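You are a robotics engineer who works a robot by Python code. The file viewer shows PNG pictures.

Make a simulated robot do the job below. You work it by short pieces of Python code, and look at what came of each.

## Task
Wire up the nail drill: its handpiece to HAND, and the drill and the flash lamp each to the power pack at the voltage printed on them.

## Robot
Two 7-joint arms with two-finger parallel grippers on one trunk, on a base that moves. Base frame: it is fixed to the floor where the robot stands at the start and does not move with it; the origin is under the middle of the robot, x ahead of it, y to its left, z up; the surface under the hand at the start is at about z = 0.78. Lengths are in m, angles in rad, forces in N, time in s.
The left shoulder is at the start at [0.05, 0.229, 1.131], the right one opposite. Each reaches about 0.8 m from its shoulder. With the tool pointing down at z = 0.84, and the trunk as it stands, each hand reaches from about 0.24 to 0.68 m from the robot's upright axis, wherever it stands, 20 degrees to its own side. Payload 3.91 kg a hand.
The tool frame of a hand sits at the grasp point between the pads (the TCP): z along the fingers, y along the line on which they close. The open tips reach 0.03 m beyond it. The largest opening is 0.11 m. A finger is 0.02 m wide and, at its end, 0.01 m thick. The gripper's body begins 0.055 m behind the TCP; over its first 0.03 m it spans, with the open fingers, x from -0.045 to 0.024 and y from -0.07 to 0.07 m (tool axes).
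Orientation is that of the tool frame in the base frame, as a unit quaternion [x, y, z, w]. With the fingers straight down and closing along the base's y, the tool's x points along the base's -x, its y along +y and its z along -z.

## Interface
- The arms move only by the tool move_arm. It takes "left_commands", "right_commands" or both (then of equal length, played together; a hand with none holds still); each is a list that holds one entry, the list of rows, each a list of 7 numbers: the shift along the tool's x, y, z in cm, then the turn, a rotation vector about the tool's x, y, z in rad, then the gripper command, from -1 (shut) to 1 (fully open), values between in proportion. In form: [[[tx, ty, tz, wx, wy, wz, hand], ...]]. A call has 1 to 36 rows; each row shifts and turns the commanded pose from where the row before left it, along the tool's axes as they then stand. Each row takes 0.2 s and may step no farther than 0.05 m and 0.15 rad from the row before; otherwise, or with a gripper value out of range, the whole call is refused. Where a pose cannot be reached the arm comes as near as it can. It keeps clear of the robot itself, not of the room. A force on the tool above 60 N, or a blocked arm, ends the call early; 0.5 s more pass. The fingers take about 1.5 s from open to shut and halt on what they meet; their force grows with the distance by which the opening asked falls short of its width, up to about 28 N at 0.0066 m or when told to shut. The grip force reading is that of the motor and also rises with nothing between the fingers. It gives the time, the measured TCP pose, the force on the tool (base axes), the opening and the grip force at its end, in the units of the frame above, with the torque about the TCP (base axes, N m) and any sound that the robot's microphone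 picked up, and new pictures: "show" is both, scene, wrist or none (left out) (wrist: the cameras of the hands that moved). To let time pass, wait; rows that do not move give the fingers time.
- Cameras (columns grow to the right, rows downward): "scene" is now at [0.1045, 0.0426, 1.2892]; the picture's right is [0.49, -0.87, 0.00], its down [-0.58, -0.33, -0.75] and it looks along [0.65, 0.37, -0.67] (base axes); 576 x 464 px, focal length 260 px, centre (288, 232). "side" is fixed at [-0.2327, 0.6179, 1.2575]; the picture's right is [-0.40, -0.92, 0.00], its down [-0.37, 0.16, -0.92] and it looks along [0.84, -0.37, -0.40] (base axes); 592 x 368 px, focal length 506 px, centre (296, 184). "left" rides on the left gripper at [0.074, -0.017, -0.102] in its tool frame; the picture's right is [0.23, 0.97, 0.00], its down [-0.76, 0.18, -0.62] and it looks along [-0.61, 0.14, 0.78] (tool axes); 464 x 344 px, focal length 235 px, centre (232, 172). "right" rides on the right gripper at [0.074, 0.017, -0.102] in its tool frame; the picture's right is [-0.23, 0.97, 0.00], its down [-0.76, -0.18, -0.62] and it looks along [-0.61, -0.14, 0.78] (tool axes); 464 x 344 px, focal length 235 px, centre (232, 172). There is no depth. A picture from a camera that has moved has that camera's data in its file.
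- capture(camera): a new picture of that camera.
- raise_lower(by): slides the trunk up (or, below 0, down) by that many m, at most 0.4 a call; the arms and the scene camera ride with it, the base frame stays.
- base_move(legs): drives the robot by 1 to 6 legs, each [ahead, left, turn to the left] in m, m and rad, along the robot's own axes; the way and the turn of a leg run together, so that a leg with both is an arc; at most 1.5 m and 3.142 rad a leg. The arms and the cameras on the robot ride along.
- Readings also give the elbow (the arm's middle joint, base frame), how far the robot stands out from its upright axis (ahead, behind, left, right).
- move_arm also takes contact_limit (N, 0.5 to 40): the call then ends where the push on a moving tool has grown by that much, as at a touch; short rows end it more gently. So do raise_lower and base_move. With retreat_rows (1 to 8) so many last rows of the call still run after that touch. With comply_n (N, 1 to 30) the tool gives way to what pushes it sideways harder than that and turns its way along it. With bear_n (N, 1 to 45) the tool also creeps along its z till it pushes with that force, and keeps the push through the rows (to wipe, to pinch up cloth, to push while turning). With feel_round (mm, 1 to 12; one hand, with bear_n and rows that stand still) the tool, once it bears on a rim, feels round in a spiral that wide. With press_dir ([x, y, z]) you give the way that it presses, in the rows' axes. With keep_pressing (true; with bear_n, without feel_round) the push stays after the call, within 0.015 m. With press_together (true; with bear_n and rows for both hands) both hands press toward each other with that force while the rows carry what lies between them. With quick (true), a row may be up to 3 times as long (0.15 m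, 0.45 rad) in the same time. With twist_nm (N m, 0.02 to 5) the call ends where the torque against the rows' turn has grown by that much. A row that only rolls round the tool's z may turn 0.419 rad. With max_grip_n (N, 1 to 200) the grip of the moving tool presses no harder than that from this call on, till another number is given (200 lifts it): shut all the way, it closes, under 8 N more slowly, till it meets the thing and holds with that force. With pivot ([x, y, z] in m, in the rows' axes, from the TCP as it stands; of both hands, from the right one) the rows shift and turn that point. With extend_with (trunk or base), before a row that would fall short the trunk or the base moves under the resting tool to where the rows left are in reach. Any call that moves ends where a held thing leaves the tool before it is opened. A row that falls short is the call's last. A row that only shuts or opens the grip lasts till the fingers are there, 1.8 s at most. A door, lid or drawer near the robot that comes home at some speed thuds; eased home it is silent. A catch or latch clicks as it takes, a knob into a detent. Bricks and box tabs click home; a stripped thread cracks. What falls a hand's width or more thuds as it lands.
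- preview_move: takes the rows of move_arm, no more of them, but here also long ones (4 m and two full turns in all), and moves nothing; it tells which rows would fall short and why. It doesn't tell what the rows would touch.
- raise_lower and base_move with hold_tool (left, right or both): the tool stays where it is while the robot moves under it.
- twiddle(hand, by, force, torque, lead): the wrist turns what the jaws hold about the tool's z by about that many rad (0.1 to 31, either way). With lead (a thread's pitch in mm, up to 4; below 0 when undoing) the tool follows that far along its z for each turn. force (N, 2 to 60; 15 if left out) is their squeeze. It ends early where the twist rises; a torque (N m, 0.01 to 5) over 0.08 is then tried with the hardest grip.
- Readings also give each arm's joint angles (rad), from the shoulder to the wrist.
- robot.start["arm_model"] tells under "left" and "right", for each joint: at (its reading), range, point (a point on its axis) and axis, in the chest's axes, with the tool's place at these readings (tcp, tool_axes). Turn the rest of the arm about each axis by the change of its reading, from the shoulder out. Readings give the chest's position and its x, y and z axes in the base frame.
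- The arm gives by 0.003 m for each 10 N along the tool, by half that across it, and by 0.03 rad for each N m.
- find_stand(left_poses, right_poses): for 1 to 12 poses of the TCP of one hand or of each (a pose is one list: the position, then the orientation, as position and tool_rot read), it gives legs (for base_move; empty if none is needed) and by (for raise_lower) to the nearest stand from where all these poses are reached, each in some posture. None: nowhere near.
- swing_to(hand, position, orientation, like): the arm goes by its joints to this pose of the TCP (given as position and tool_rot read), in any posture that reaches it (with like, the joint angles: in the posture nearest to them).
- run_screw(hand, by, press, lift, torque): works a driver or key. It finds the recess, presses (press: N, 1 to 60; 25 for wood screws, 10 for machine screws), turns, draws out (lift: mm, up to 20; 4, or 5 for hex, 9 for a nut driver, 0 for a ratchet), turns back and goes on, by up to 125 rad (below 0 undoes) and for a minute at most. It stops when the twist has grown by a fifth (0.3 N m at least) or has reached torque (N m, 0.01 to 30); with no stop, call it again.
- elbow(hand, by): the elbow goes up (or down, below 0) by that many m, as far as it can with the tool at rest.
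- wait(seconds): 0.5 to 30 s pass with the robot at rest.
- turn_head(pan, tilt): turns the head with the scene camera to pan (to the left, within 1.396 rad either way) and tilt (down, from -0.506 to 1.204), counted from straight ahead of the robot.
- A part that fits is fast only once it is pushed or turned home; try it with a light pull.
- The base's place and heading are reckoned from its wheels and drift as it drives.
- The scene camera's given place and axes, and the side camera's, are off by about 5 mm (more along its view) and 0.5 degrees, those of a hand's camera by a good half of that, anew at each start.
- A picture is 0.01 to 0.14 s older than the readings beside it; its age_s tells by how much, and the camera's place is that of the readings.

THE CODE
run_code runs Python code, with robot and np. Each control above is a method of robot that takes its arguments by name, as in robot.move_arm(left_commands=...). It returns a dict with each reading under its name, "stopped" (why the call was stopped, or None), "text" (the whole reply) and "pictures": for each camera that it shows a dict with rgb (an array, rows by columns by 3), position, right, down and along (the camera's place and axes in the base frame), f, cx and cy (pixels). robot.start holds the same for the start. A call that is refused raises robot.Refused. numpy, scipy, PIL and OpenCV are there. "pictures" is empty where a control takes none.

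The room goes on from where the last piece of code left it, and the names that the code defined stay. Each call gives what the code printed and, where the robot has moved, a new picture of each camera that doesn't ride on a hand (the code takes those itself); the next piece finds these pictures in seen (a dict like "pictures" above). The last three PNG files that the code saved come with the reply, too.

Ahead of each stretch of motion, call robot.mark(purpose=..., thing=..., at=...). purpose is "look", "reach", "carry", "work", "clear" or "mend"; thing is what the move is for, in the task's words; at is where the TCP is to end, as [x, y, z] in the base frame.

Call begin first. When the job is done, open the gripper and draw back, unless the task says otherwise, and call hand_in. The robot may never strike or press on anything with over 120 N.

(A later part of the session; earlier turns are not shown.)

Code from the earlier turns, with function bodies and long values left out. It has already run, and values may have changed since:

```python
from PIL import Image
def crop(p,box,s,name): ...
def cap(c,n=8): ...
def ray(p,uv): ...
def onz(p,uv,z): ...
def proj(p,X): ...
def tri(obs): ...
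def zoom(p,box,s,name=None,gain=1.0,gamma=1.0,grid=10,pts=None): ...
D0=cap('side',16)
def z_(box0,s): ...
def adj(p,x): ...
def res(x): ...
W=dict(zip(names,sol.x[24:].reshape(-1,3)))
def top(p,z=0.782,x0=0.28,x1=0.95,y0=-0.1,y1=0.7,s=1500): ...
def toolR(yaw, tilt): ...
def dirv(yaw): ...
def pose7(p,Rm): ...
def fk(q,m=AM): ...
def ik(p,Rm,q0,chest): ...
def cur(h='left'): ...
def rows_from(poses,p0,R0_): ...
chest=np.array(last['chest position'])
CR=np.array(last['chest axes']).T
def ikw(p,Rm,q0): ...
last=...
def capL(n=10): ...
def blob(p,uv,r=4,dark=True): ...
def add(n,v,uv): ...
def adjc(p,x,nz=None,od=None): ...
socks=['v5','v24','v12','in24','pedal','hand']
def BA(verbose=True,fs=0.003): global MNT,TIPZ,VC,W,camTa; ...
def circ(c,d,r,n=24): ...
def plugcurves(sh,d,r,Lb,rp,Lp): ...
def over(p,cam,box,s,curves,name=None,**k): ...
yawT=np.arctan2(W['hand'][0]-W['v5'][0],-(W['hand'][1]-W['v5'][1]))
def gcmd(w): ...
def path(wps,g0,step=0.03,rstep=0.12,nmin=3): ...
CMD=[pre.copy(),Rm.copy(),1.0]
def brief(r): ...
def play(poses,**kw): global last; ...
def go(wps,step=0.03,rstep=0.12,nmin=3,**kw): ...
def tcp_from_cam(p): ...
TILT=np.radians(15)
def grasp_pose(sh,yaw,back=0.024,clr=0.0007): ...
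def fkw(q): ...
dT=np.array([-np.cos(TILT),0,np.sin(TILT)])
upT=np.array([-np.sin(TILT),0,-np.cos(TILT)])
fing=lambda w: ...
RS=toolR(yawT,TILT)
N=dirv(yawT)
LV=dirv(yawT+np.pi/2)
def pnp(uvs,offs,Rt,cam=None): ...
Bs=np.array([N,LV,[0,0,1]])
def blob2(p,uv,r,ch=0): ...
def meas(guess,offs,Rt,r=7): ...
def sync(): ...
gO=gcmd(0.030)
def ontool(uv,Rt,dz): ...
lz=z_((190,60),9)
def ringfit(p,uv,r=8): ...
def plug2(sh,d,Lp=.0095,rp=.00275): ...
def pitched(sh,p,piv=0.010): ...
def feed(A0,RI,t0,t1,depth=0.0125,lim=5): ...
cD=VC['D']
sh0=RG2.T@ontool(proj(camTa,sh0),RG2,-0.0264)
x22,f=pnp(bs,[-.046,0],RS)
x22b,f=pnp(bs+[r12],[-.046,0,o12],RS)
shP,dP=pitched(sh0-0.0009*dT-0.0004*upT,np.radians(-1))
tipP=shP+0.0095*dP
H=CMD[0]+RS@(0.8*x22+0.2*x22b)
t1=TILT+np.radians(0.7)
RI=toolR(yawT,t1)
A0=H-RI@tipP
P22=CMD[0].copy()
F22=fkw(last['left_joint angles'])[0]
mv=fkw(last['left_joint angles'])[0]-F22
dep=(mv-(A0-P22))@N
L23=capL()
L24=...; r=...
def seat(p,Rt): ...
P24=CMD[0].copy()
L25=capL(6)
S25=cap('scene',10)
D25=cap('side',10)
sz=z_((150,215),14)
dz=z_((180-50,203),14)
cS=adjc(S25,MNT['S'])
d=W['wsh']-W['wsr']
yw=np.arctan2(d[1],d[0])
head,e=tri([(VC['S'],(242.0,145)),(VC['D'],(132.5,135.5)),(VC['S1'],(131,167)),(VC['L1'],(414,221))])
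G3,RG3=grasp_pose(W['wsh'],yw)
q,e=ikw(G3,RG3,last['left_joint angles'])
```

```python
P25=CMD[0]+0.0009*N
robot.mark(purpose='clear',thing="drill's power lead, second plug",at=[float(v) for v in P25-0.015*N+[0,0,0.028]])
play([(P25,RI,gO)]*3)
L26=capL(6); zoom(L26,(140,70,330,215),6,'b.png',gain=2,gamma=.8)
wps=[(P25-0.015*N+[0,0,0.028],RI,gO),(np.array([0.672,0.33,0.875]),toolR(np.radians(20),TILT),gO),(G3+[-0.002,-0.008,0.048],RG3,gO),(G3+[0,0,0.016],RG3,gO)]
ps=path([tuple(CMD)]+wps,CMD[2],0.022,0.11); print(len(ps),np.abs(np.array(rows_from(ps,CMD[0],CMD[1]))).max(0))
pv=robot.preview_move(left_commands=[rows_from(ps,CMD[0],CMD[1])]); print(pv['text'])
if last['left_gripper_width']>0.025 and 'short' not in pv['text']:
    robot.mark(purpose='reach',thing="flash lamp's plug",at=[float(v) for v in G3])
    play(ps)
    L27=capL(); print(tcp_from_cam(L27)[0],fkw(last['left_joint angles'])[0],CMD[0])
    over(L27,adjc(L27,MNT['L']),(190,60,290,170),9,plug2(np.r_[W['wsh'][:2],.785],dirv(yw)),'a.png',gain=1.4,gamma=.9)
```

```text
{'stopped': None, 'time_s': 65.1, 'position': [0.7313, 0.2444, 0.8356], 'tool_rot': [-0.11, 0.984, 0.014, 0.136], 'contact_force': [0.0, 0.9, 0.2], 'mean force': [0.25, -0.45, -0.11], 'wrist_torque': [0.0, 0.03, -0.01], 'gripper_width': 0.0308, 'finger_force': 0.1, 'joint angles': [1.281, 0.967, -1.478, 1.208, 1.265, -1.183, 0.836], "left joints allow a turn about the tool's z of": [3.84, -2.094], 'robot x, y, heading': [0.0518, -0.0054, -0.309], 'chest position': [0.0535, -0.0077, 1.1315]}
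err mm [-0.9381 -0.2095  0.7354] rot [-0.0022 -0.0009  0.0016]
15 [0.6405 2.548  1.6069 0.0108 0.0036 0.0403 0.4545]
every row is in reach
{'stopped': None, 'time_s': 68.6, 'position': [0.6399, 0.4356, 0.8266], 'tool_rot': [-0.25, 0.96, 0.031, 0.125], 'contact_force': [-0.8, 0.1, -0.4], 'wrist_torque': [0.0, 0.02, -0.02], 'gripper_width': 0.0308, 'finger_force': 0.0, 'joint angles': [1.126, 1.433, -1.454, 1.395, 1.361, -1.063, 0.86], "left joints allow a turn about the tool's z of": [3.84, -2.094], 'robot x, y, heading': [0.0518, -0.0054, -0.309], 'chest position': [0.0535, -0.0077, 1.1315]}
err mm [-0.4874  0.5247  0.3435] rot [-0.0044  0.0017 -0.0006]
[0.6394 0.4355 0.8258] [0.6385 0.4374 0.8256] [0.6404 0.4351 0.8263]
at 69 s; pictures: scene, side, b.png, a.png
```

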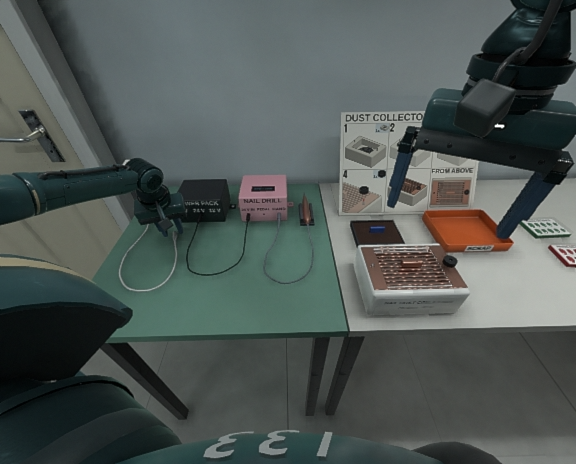

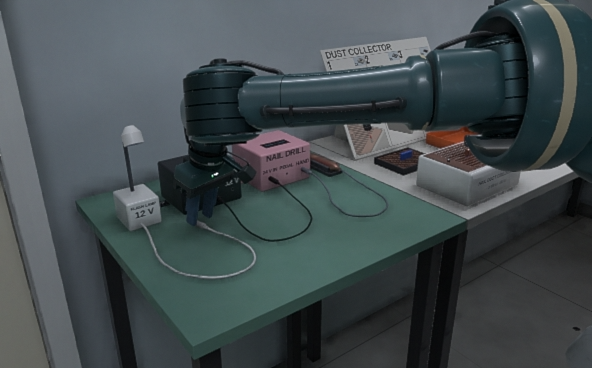

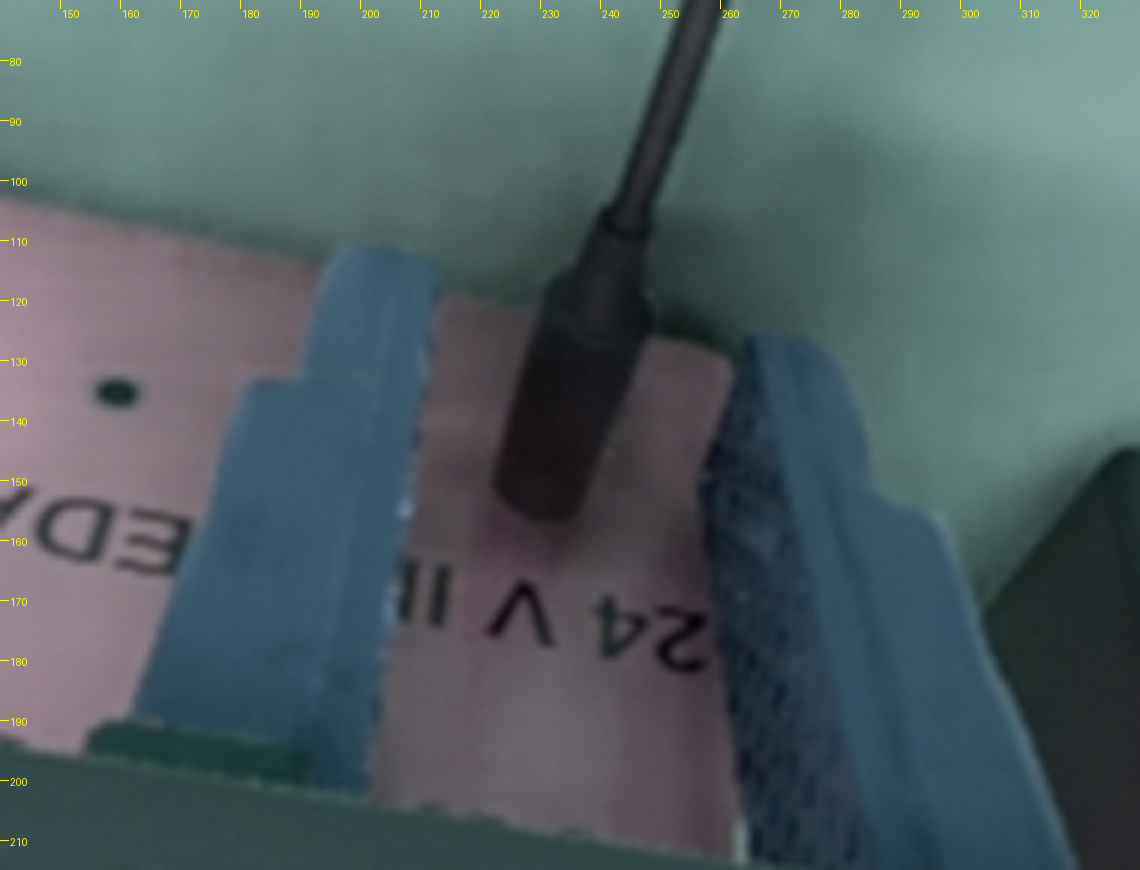

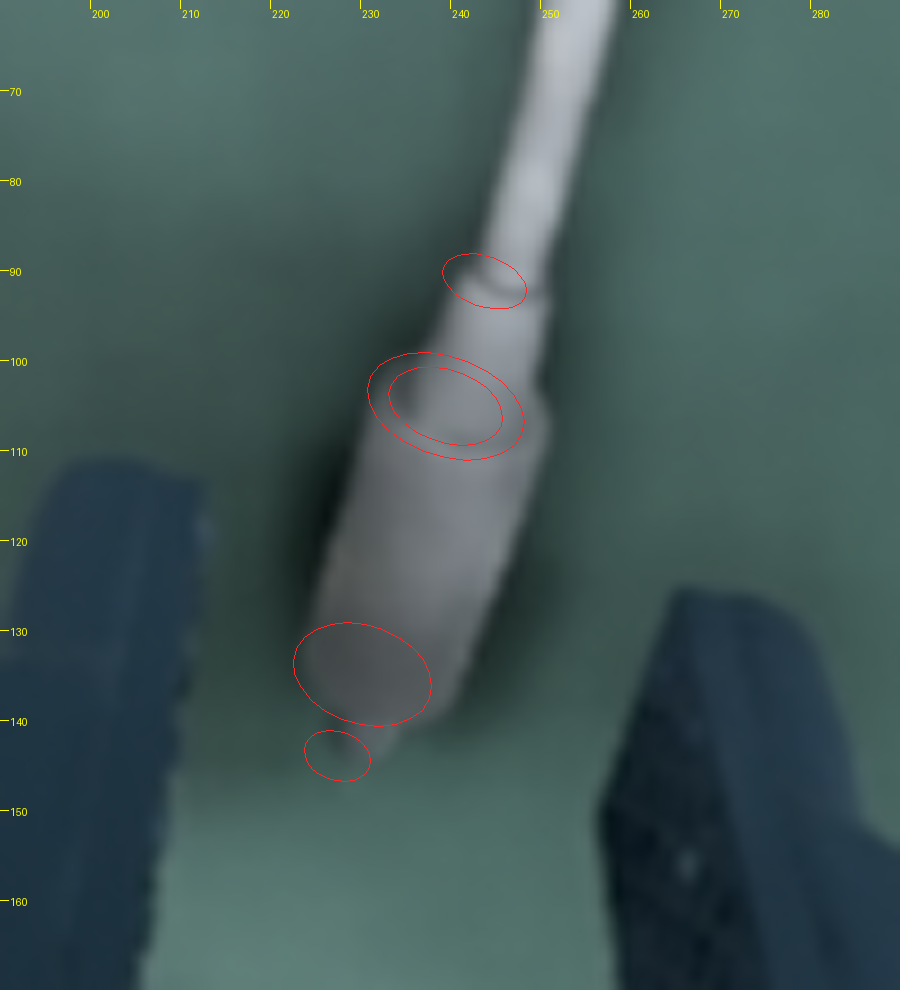

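```python
dzp=-(0.0252+0.0150)
rr=ontool(lz(463,405),RG3,dzp); ff=ontool(lz(381,671),RG3,dzp); d=ff-rr
print(CMD[0]+ff,np.degrees(np.arctan2(d[1],d[0])),np.linalg.norm(d))
z_g=CMD[0][2]-0.0144
G3,RG3=grasp_pose(CMD[0]+ff,yw,back=0.0242); G3[2]=z_g; print(G3)
r=play([(G3+[0,0,z],RG3,gcmd(0.022)) for z in(0.010,0.006,0.003,0.0015,0.0005,0)],contact_limit=2.5)
print(fkw(last['left_joint angles'])[0])
L28=capL()
if r['stopped']: G3=G3+[0,0,0.0005]
play([(G3,RG3,-1)]*2)
L29=capL(); print(tcp_from_cam(L29)[0],fkw(last['left_joint angles'])[0])
shW=sh0+0.0005*upT-0.001*dT; tipT=shW+0.0095*dT
def plug3(sh,d,r=.006,Lb=.026):
    return plugcurves(sh,d,r,Lb,.00275,.0095)[:3]+[circ(sh-(Lb+.01)*d,d,.003)]
if 0.009<last['left_gripper_width']<0.014:
    P1=W['v12']+0.001*LV+[0,0,-0.0005]-0.008*N-0.007*LV-RS@tipT; print(P1)
    robot.mark(purpose='carry',thing="flash lamp's plug",at=[float(v) for v in W['v12']-0.003*N-RS@tipT])
    wps=[(CMD[0]+[0.0,-0.006,0.022],toolR(np.radians(27),TILT),-1),(P1-0.030*N+0.052*LV+[0,0,0.014],toolR(np.radians(17),TILT),-1),(P1-0.016*N+0.010*LV+[0,0,0.005],RS,-1),(P1,RS,-1)]
    go(wps,step=0.014,rstep=0.10)
    L30=capL(16); print(tcp_from_cam(L30)[0],fkw(last['left_joint angles'])[0],CMD[0])
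    cv=[(circ(W[n],N,.004)-CMD[0])@RS for n in socks]
    over(L30,camTa,(60,80,400,225),4,cv,'b.png',gain=1.8,gamma=.8)
    Image.fromarray(np.hstack([over(p,camTa,(220,98,256,168),13,plug3(shW,dT),gain=2,gamma=.9) for p in(L28,L29,L30)])).save('a.png')
```

```text
[0.659  0.4459 0.7861] 29.64898084323063 0.025640177853707473
[0.6397 0.4351 0.8119]
{'stopped': None, 'time_s': 70.1, 'position': [0.6401, 0.4331, 0.8128], 'tool_rot': [-0.25, 0.96, 0.031, 0.125], 'contact_force': [0.4, 0.3, -0.3], 'wrist_torque': [0.0, -0.01, -0.02], 'gripper_width': 0.0224, 'finger_force': 0.1, 'joint angles': [1.1, 1.415, -1.464, 1.375, 1.36, -1.028, 0.866], "left joints allow a turn about the tool's z of": [3.84, -2.094], 'robot x, y, heading': [0.0518, -0.0054, -0.309], 'chest position': [0.0535, -0.0077, 1.1315]}
err mm [ 0.3828 -2.0298  0.9435] rot [-0.0044  0.0017 -0.0006]
[0.6384 0.4366 0.8112]
{'stopped': None, 'time_s': 71.1, 'position': [0.6401, 0.4332, 0.8128], 'tool_rot': [-0.25, 0.96, 0.032, 0.126], 'contact_force': [0.0, 0.0, -0.2], 'mean force': [-0.01, 0.06, -0.02], 'wrist_torque': [0.01, 0.03, 0.02], 'gripper_width': 0.0106, 'finger_force': 28.5, 'joint angles': [1.1, 1.415, -1.464, 1.375, 1.36, -1.028, 0.866], "left joints allow a turn about the tool's z of": [3.84, -2.094], 'robot x, y, heading': [0.0518, -0.0054, -0.309], 'chest position': [0.0535, -0.0077, 1.1315]}
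err mm [ 0.3828 -1.9298  0.9435] rot [-0.0019  0.0003 -0.0005]
[0.639  0.4351 0.8114] [0.6384 0.4366 0.8112]
[0.6951 0.3294 0.8353]
{'stopped': None, 'time_s': 74.2, 'position': [0.6947, 0.3299, 0.8358], 'tool_rot': [-0.109, 0.986, 0.014, 0.129], 'contact_force': [0.0, 0.1, -0.2], 'wrist_torque': [-0.01, 0.05, -0.02], 'gripper_width': 0.0106, 'finger_force': 28.1, 'joint angles': [1.241, 1.199, -1.478, 1.328, 1.33, -1.131, 0.719], "left joints allow a turn about the tool's z of": [3.665, -2.269], 'robot x, y, heading': [0.0518, -0.0054, -0.309], 'chest position': [0.0534, -0.0077, 1.1318]}
err mm [-0.4101  0.5407  0.5302] rot [-0.0009  0.0015 -0.0006]
[0.696  0.3303 0.8357] [0.6943 0.3319 0.835 ] [0.6951 0.3294 0.8353]
at 74 s; pictures: scene, side, b.png, a.png
```

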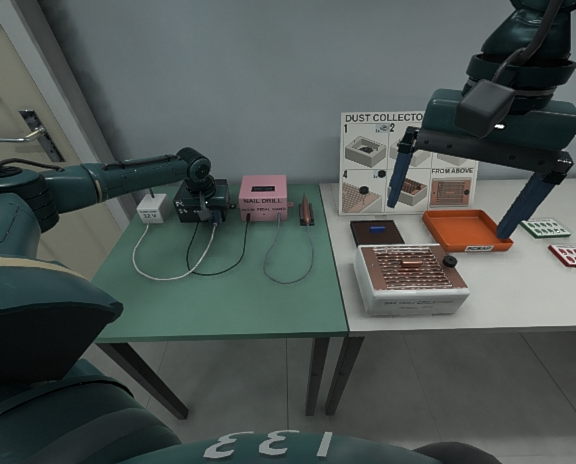

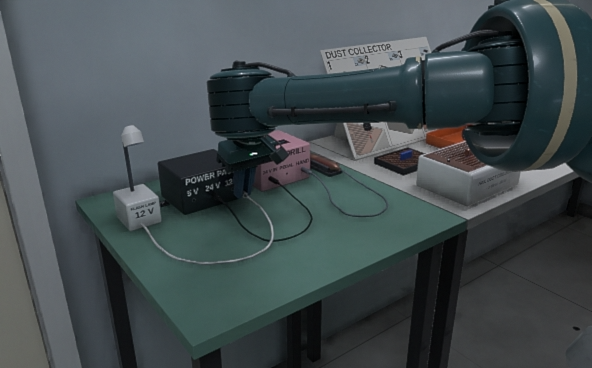

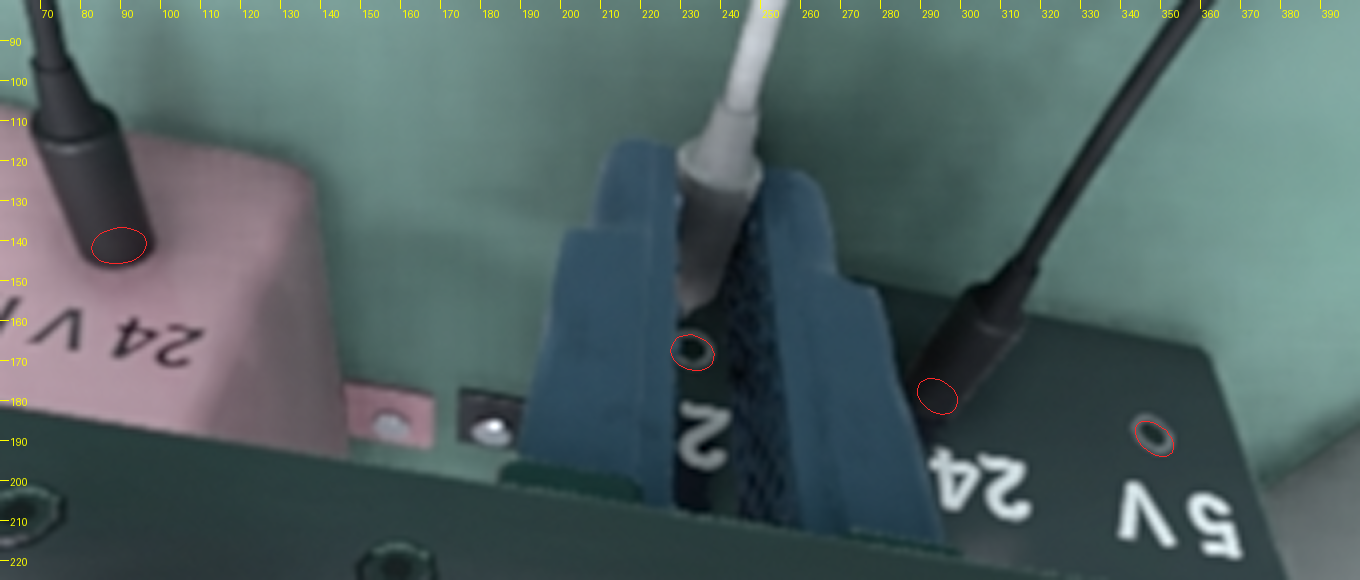

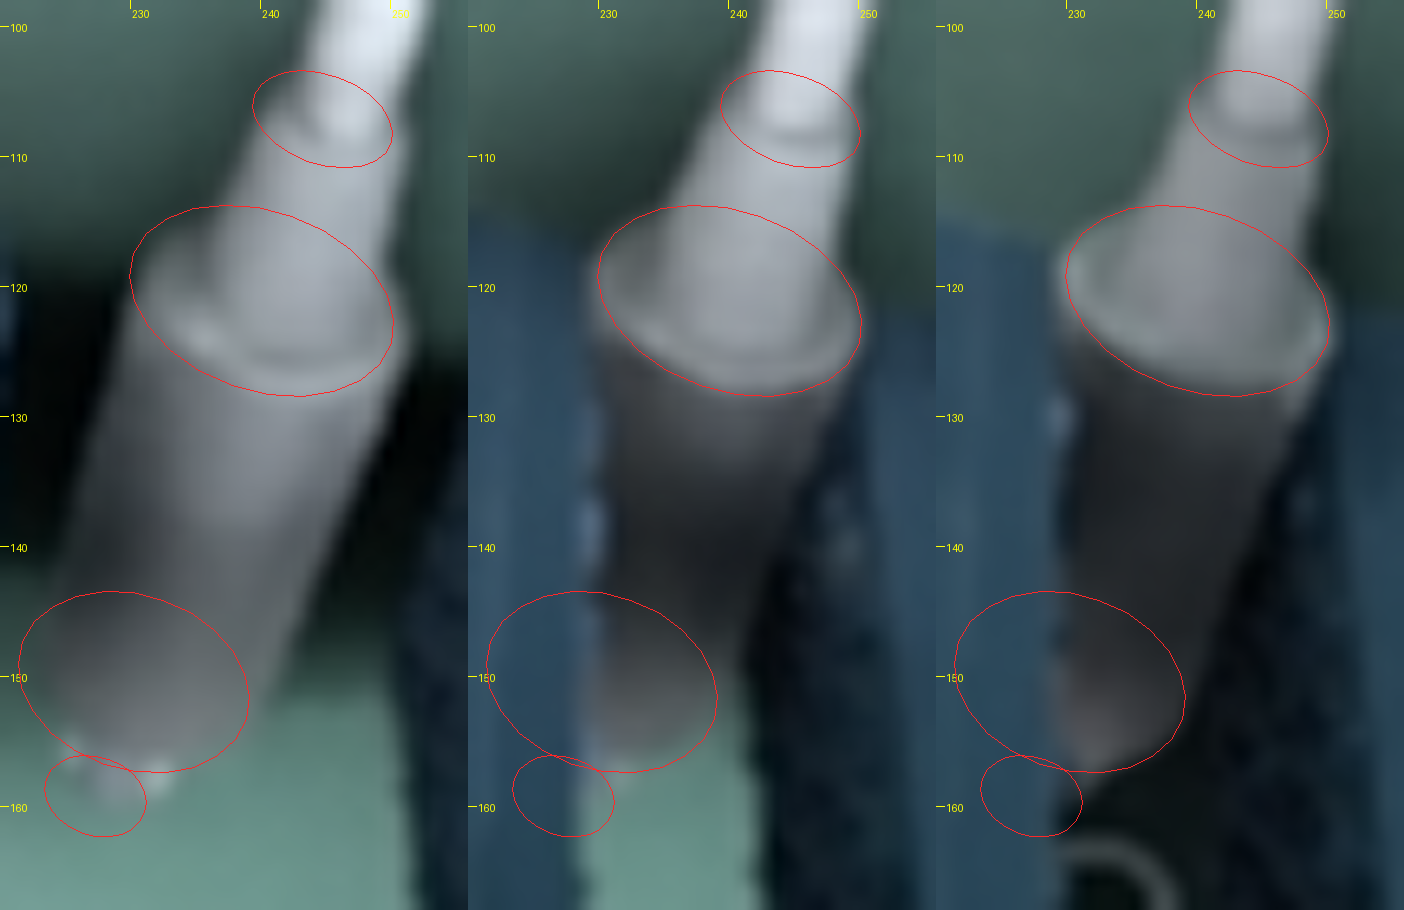

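```python
rs=[ringfit(L30,(233.2,167.4))[0],ringfit(L30,(348.2,188.7))[0]]; bs=[blob2(L30,r_,5)[0] for r_ in rs]; print(rs,bs)
x30,f=pnp(rs,[0,.092],RS); shP=shW-0.0001*upT-0.0002*dT; dP=dT; tipP=shP+0.0095*dP
hd=Bs@RS@(x30-tipP)*1e3; print('hole-tip',hd,f)
over(L30,camTa,(220,150,360,200),10,[circ(x30+RS.T@LV*o,dT,.0036) for o in(0,.092)],'c.png',gain=2.5,gamma=.8)
assert 5<hd[0]<11 and 5<hd[1]<8 and abs(hd[2])<1.6
RI=RS; A0=CMD[0]+RS@(x30-tipP); P30=CMD[0].copy(); F30=fkw(last['left_joint angles'])[0]
robot.mark(purpose='work',thing="flash lamp's plug into the power pack's 12 V",at=[float(v) for v in A0+0.0095*N])
r=feed(A0,RI,TILT,TILT,lim=5)
mv=fkw(last['left_joint angles'])[0]-F30; dep=(mv-(A0-P30))@N; print('moved',Bs@mv*1e3,'depth',dep)
L31=capL()
over(L31,camTa,(60,80,400,225),4,plug3(shP,dP),'a.png',gain=1.8,gamma=.8)
if r['stopped']: CMD[0]=A0+dep*N
if r['stopped'] and dep>0.0022:
    fz=np.clip((Bs@last['left_contact_force'])[1:]*0.00025,-0.0008,0.0008); A1=A0+fz[0]*LV+[0,0,fz[1]]; print(fz)
    r=play([(A1+d*N,RI,-1) for d in np.linspace(dep+0.0005,0.0140,int((0.0140-dep)/0.001))],contact_limit=15)
    print('moved',Bs@(fkw(last['left_joint angles'])[0]-F30)*1e3)
    L32=capL()
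    over(L32,camTa,(60,80,400,225),4,plug3(shP,dP),'b.png',gain=1.8,gamma=.8)
```

```text
[array([232.727, 167.177]), array([348.2055, 188.5038])] [(np.float64(232.9536747167561), np.float64(167.25629844961242)), (np.float64(348.1883064516129), np.float64(188.43860887096776))]
hole-tip [7.5366 5.5268 0.2078] [ 0.0204 -0.1093 -0.022   0.1179]
{'stopped': "stopped in row 13 (left hand): the force on the tool changed by as much as was asked; the commanded pose now lies on the row's line, as far along as the tool got", 'time_s': 77.3, 'position': [0.7046, 0.3376, 0.8373], 'tool_rot': [-0.11, 0.985, 0.018, 0.128], 'contact_force': [-1.4, 0.4, -0.6], 'wrist_torque': [-0.01, 0.02, 0.0], 'gripper_width': 0.0106, 'finger_force': 27.7, 'joint angles': [1.241, 1.176, -1.468, 1.264, 1.344, -1.136, 0.674], "left joints allow a turn about the tool's z of": [3.665, -2.269], 'robot x, y, heading': [0.0518, -0.0054, -0.309], 'chest position': [0.0535, -0.0077, 1.1318], 'stopped in row 13 (left hand)': "the force on the tool changed by as much as was asked; the commanded pose now lies on the row's line, as far along as the tool got"}
err mm [-8.5578 -1.4732  1.8224] rot [0.0066 0.0041 0.0027]
moved [10.1552  5.2724 -0.1096] depth 0.0026185397682569832
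[ 0.0002 -0.0001]
{'stopped': None, 'time_s': 79.8, 'position': [0.7108, 0.3396, 0.8377], 'tool_rot': [-0.107, 0.987, 0.015, 0.122], 'contact_force': [-10.5, -1.6, 1.1], 'wrist_torque': [-0.05, 0.24, 0.02], 'gripper_width': 0.0106, 'finger_force': 27.6, 'joint angles': [1.243, 1.147, -1.459, 1.203, 1.363, -1.145, 0.628], "left joints allow a turn about the tool's z of": [3.491, -2.269], 'robot x, y, heading': [0.0517, -0.0054, -0.309], 'chest position': [0.0509, -0.0078, 1.1323], 'heard': 'snap'}
err mm [-4.076  -0.0373  2.3724] rot [ 0.0001  0.0158 -0.0043]
moved [18.2149  5.4446 -0.5165]
at 80 s; pictures: scene, side, c.png, a.png, b.png
```

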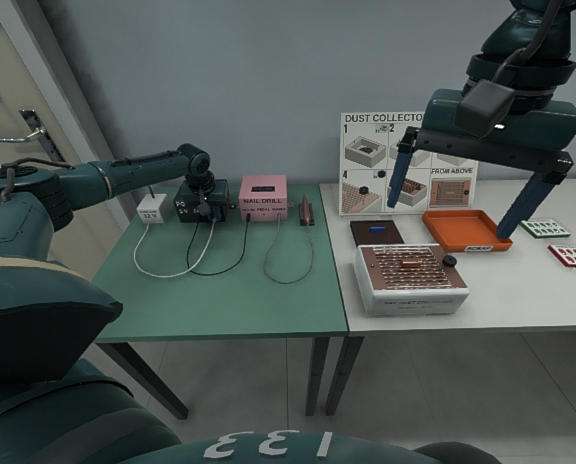

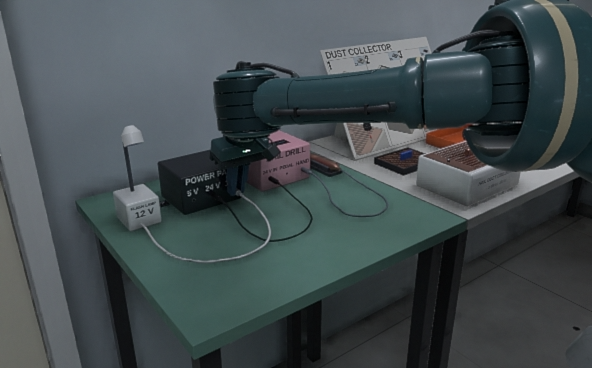

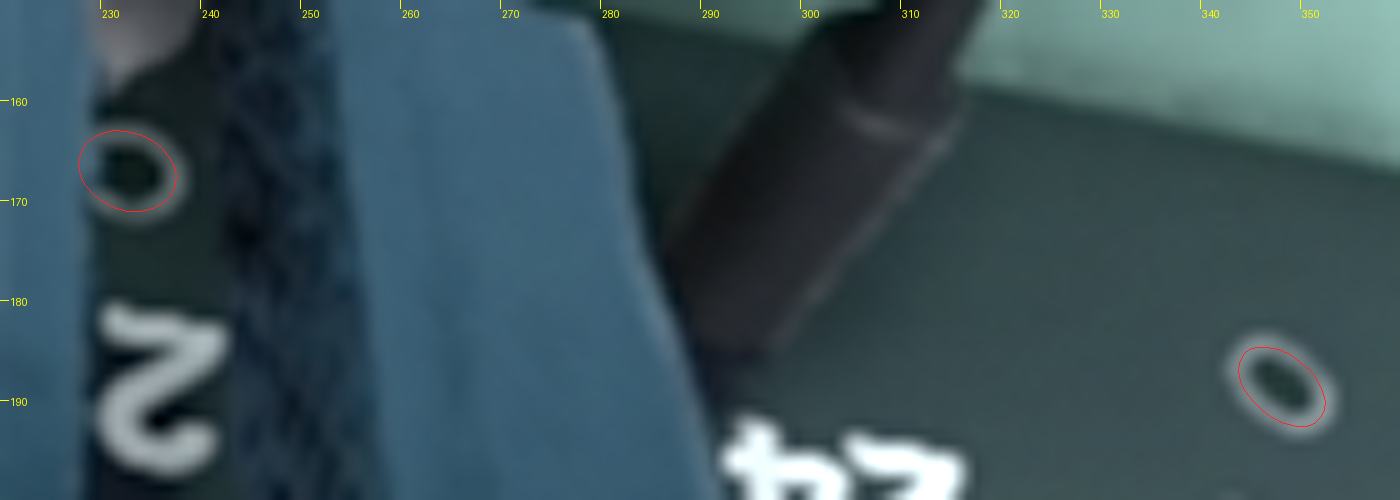

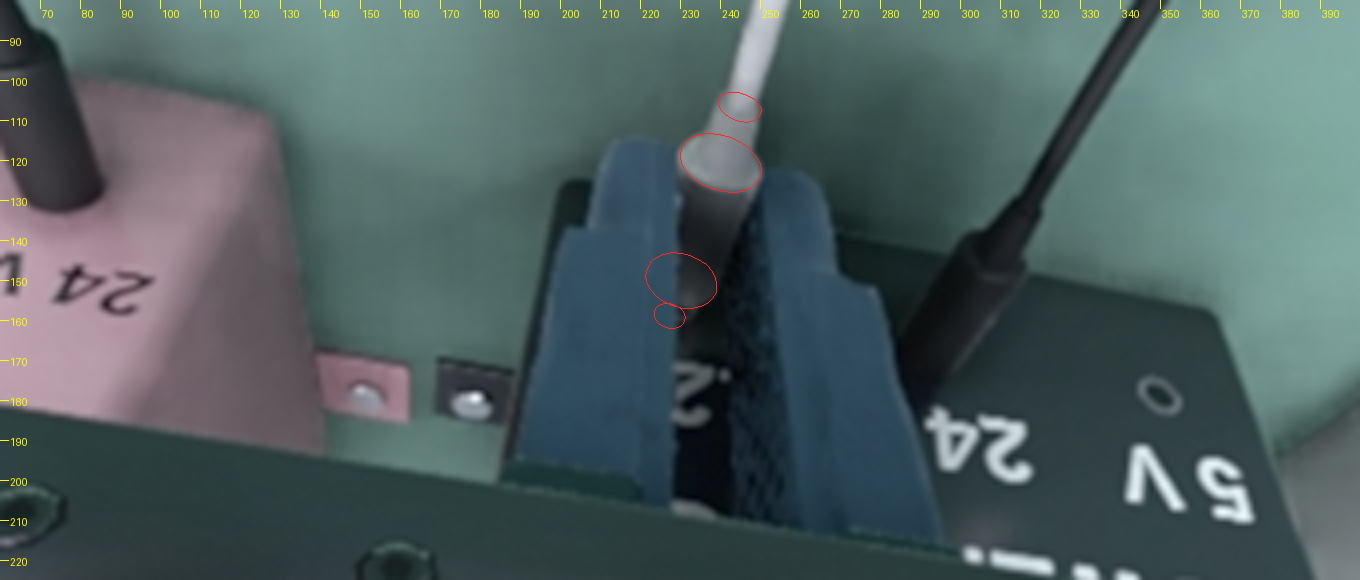

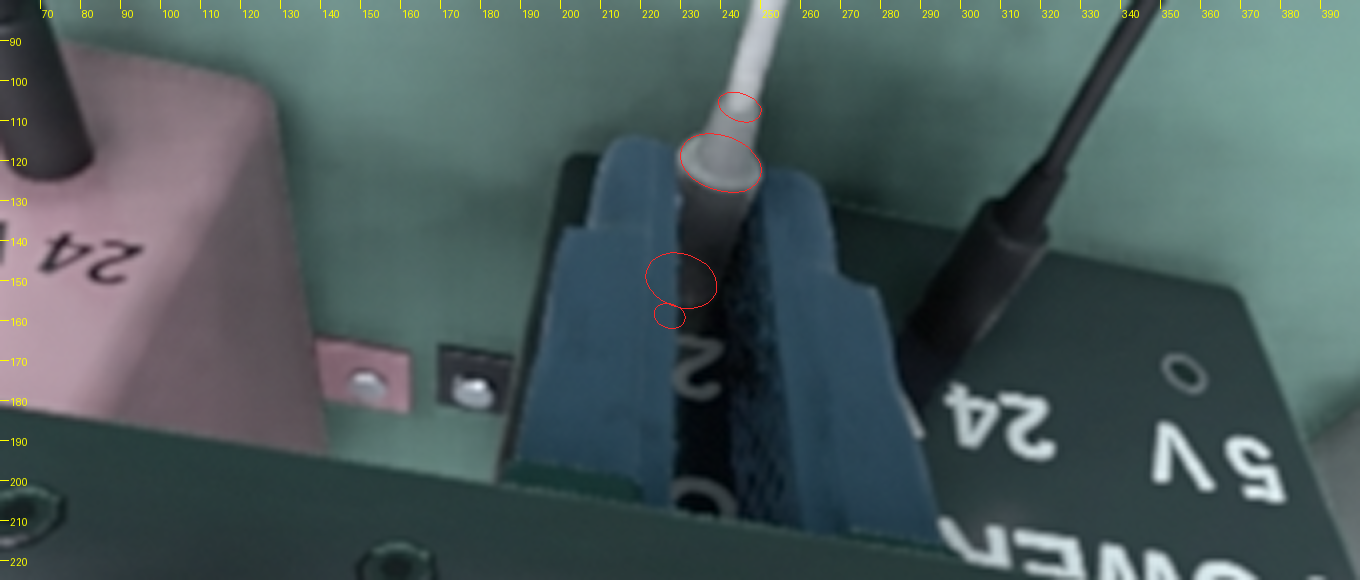

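```python
P32=CMD[0].copy(); u0=ringfit(L32,(356.3,173.3))[0]
robot.mark(purpose='work',thing="flash lamp's plug in 12 V (light pull)",at=[float(v) for v in P32-0.0053*N])
play([(P32-d*N+[0,0,-0.0005*d/.005],RI,-1) for d in(.0016,.0035,.0048,.0053,.0053,.0053,.0053)]); print('force',Bs@last['left_mean force'])
L33=capL(6); print(u0,ringfit(L33,(356.3,173.3))[0],'expected if flush',proj(camTa,shP-0.0005*dT+RS.T@LV*.092))
```

```text
{'stopped': None, 'time_s': 81.2, 'position': [0.7104, 0.3395, 0.8373], 'tool_rot': [-0.109, 0.985, 0.016, 0.13], 'contact_force': [0.2, 2.7, 2.6], 'mean force': [-0.55, 2.02, 2.01], 'wrist_torque': [0.06, -0.08, 0.04], 'gripper_width': 0.0106, 'finger_force': 28.0, 'joint angles': [1.239, 1.159, -1.459, 1.227, 1.347, -1.133, 0.649], "left joints allow a turn about the tool's z of": [3.665, -2.269], 'robot x, y, heading': [0.0518, -0.0054, -0.309], 'chest position': [0.0529, -0.0079, 1.1326]}
err mm [0.6954 1.0231 2.5024] rot [ 0.0033 -0.0003  0.0001]
force [-0.0944  2.0914  2.01  ]
[356.1882 173.3512] [356.0668 173.6544] expected if flush [356.1423 174.3307]
at 81 s; pictures: scene, side
```

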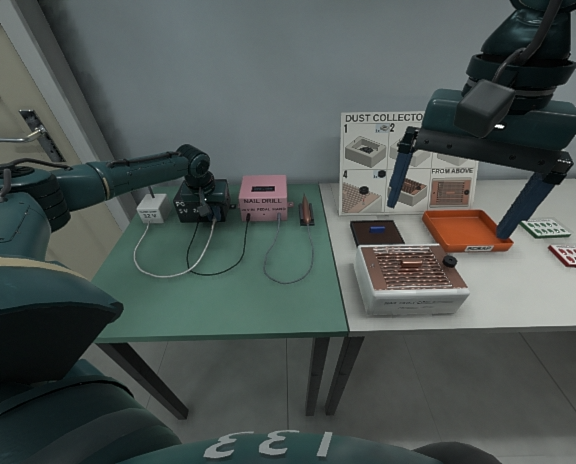

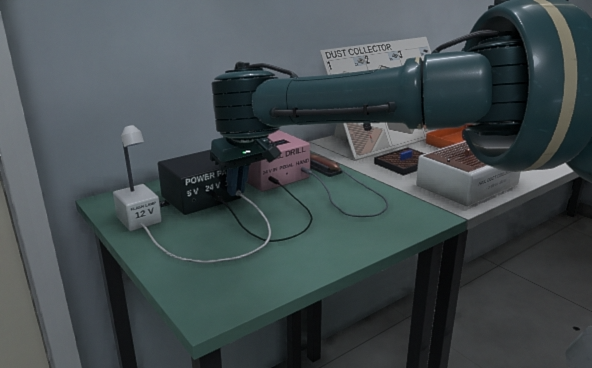

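```python
P33=CMD[0]-0.0009*N+0.0005*LV+[0,0,0.0004]
play([(P33,RI,-1)]*4); print('force',Bs@last['left_mean force'])
L34=capL(6); print(u0,ringfit(L34,(356.3,173.3))[0])
```

```text
{'stopped': None, 'time_s': 82.1, 'position': [0.7103, 0.3395, 0.8372], 'tool_rot': [-0.108, 0.985, 0.016, 0.131], 'contact_force': [2.3, 2.3, 1.7], 'mean force': [2.34, 1.9, 1.83], 'wrist_torque': [0.01, -0.08, 0.06], 'gripper_width': 0.0106, 'finger_force': 28.0, 'joint angles': [1.237, 1.162, -1.459, 1.23, 1.346, -1.129, 0.651], "left joints allow a turn about the tool's z of": [3.665, -2.269], 'robot x, y, heading': [0.0518, -0.0054, -0.309], 'chest position': [0.0531, -0.008, 1.1326]}
err mm [1.5831 0.7323 2.0024] rot [ 0.0038 -0.0022 -0.0019]
force [2.6992 1.3416 1.83  ]
[356.1882 173.3512] [356.1262 173.6893]
at 82 s; pictures: scene, side
```

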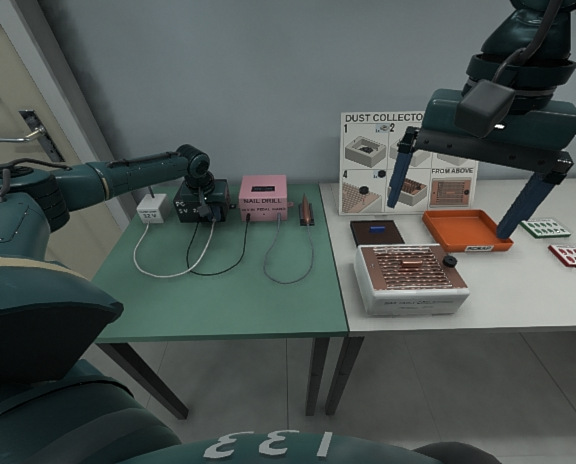

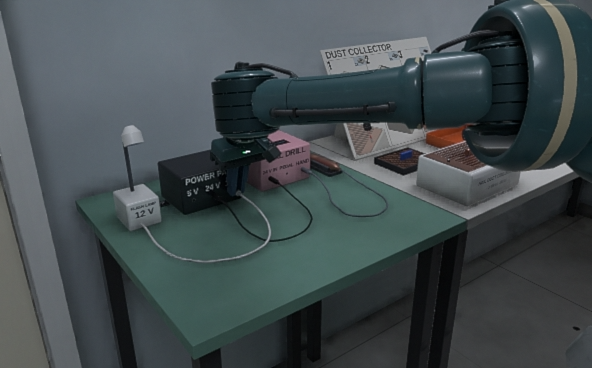

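```python
P34=CMD[0]+0.0009*N; gR=gcmd(0.028); END=P34-0.14*N+[0,0,0.145]
robot.mark(purpose='clear',thing="flash lamp's plug",at=[float(v) for v in END])
play([(P34,RI,gR)]*3)
L35=capL(6); zoom(L35,(40,70,400,215),4,'a.png',gain=2,gamma=.8)
assert last['left_gripper_width']>0.023
go([(P34-0.015*N+[0,0,0.030],RI,gR),(END,RI,1.0)],step=0.025)
L36=capL(10); zoom(L36,(100,90,400,230),5,'b.png',gain=1.6,gamma=.8)
D36=cap('side',10); S36=cap('scene',10)
Image.fromarray(np.vstack([zoom(D0,(100,115,420,290),4,gain=1.4,gamma=.8,grid=20),zoom(D36,(100,115,420,290),4,gain=1.4,gamma=.8,grid=20)])).save('c.png')
```

```text
{'stopped': None, 'time_s': 83.3, 'position': [0.7095, 0.3407, 0.8359], 'tool_rot': [-0.108, 0.985, 0.016, 0.131], 'contact_force': [0.6, 0.5, -0.1], 'mean force': [0.1, -0.08, -0.03], 'wrist_torque': [0.0, 0.04, 0.0], 'gripper_width': 0.0279, 'finger_force': 0.1, 'joint angles': [1.236, 1.164, -1.457, 1.232, 1.346, -1.127, 0.651], "left joints allow a turn about the tool's z of": [3.665, -2.269], 'robot x, y, heading': [0.0518, -0.0054, -0.309], 'chest position': [0.0531, -0.008, 1.1326]}
err mm [-0.0951  1.7353  0.7024] rot [ 0.0038 -0.0022 -0.0019]
{'stopped': None, 'time_s': 85.9, 'position': [0.573, 0.308, 0.9799], 'tool_rot': [-0.108, 0.985, 0.016, 0.131], 'contact_force': [-0.6, 0.3, 0.2], 'wrist_torque': [0.01, -0.02, 0.02], 'gripper_width': 0.1098, 'finger_force': 0.0, 'joint angles': [1.395, 1.553, -1.288, 1.974, 1.393, -1.515, 0.946], "left joints allow a turn about the tool's z of": [3.84, -1.92], 'robot x, y, heading': [0.0518, -0.0054, -0.309], 'chest position': [0.053, -0.0081, 1.1326]}
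err mm [ 0.0081 -0.3123 -0.2976] rot [ 0.0038 -0.0022 -0.0019]
at 86 s; pictures: scene, side, a.png, b.png, c.png
```

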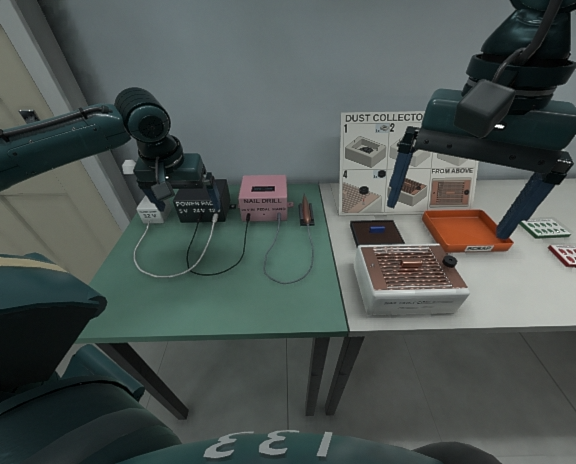

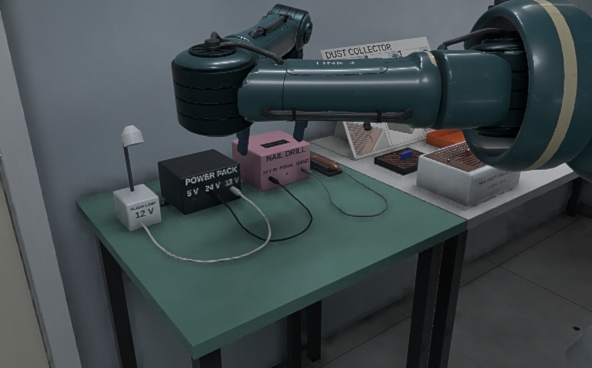

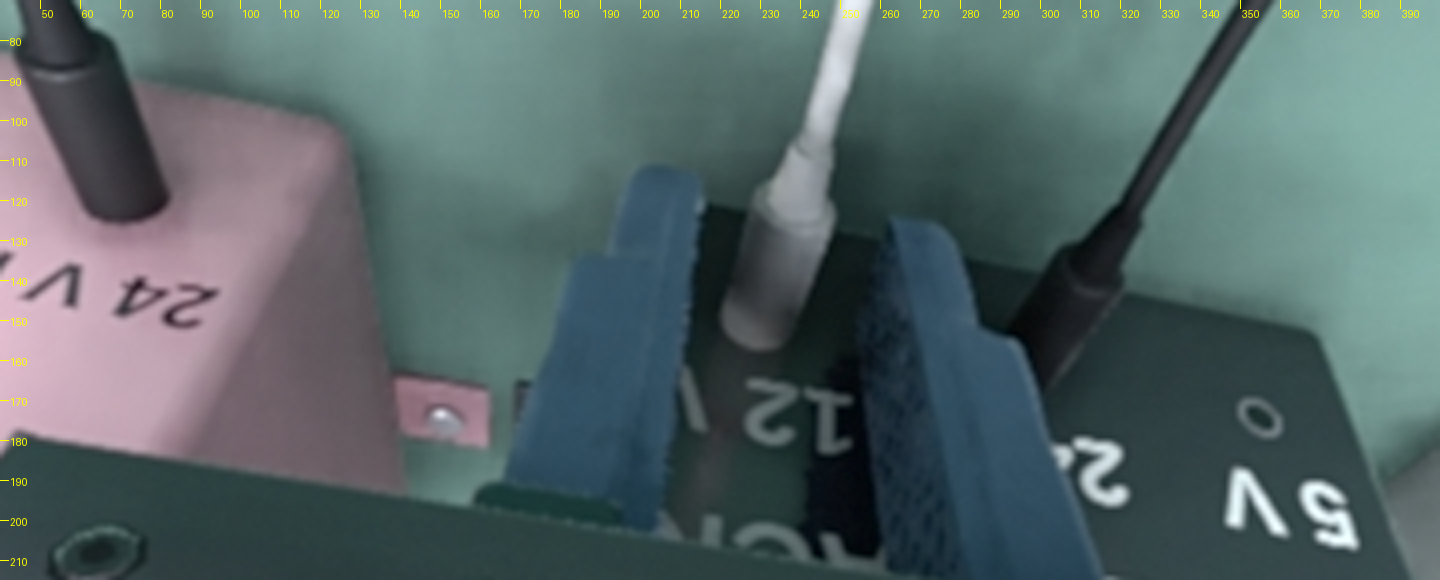

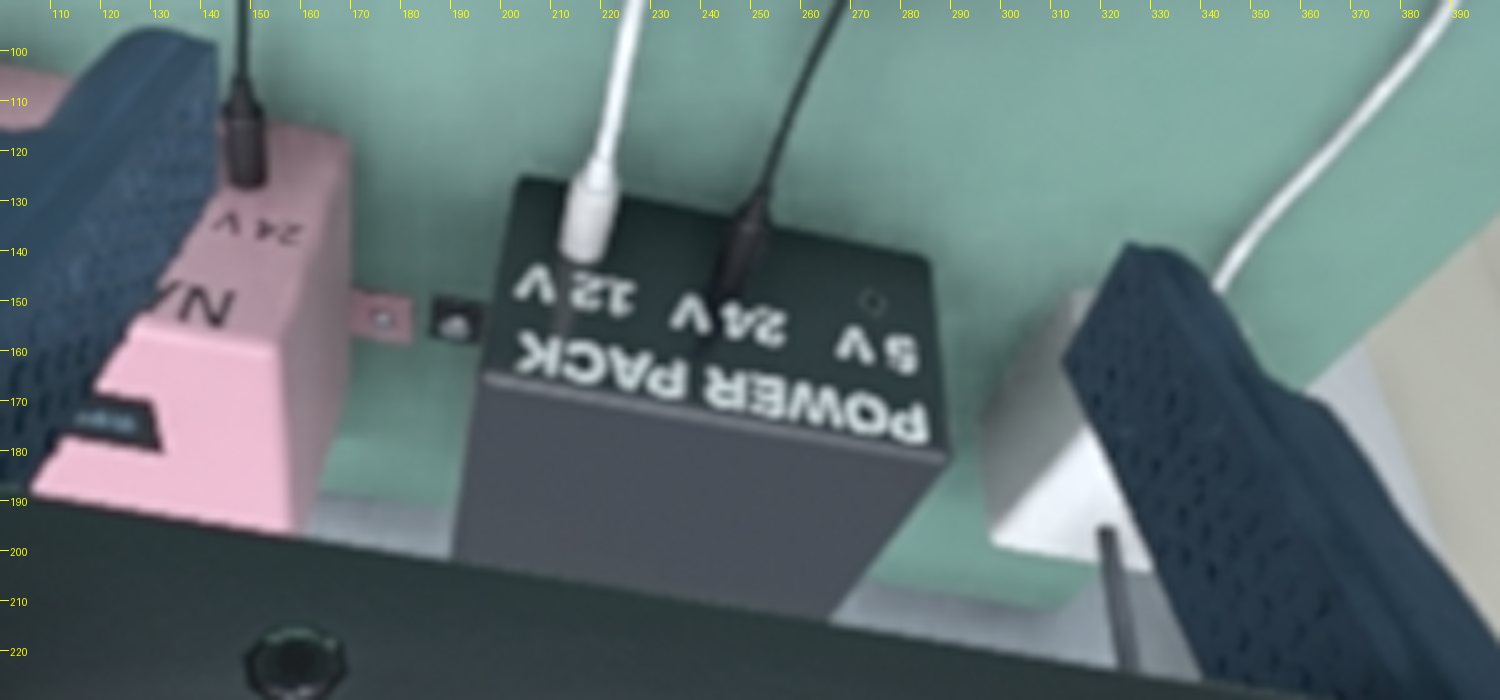

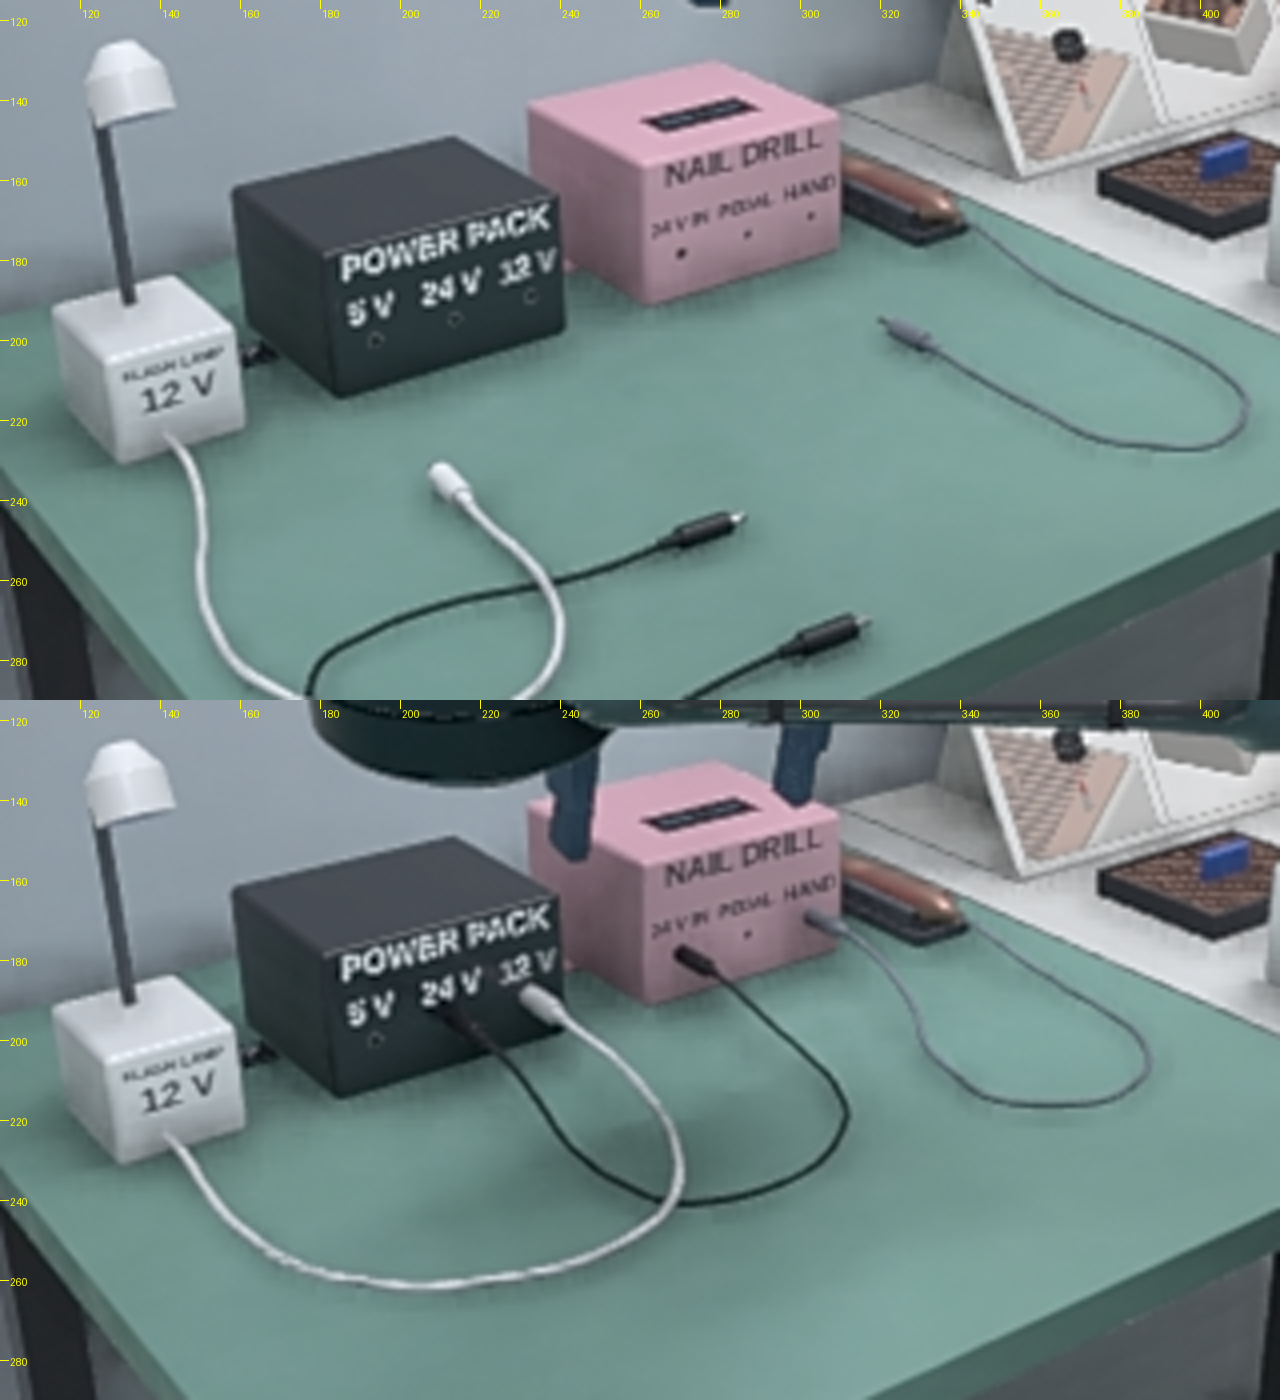

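Request:
hand_in()

```text
Handed in.
```

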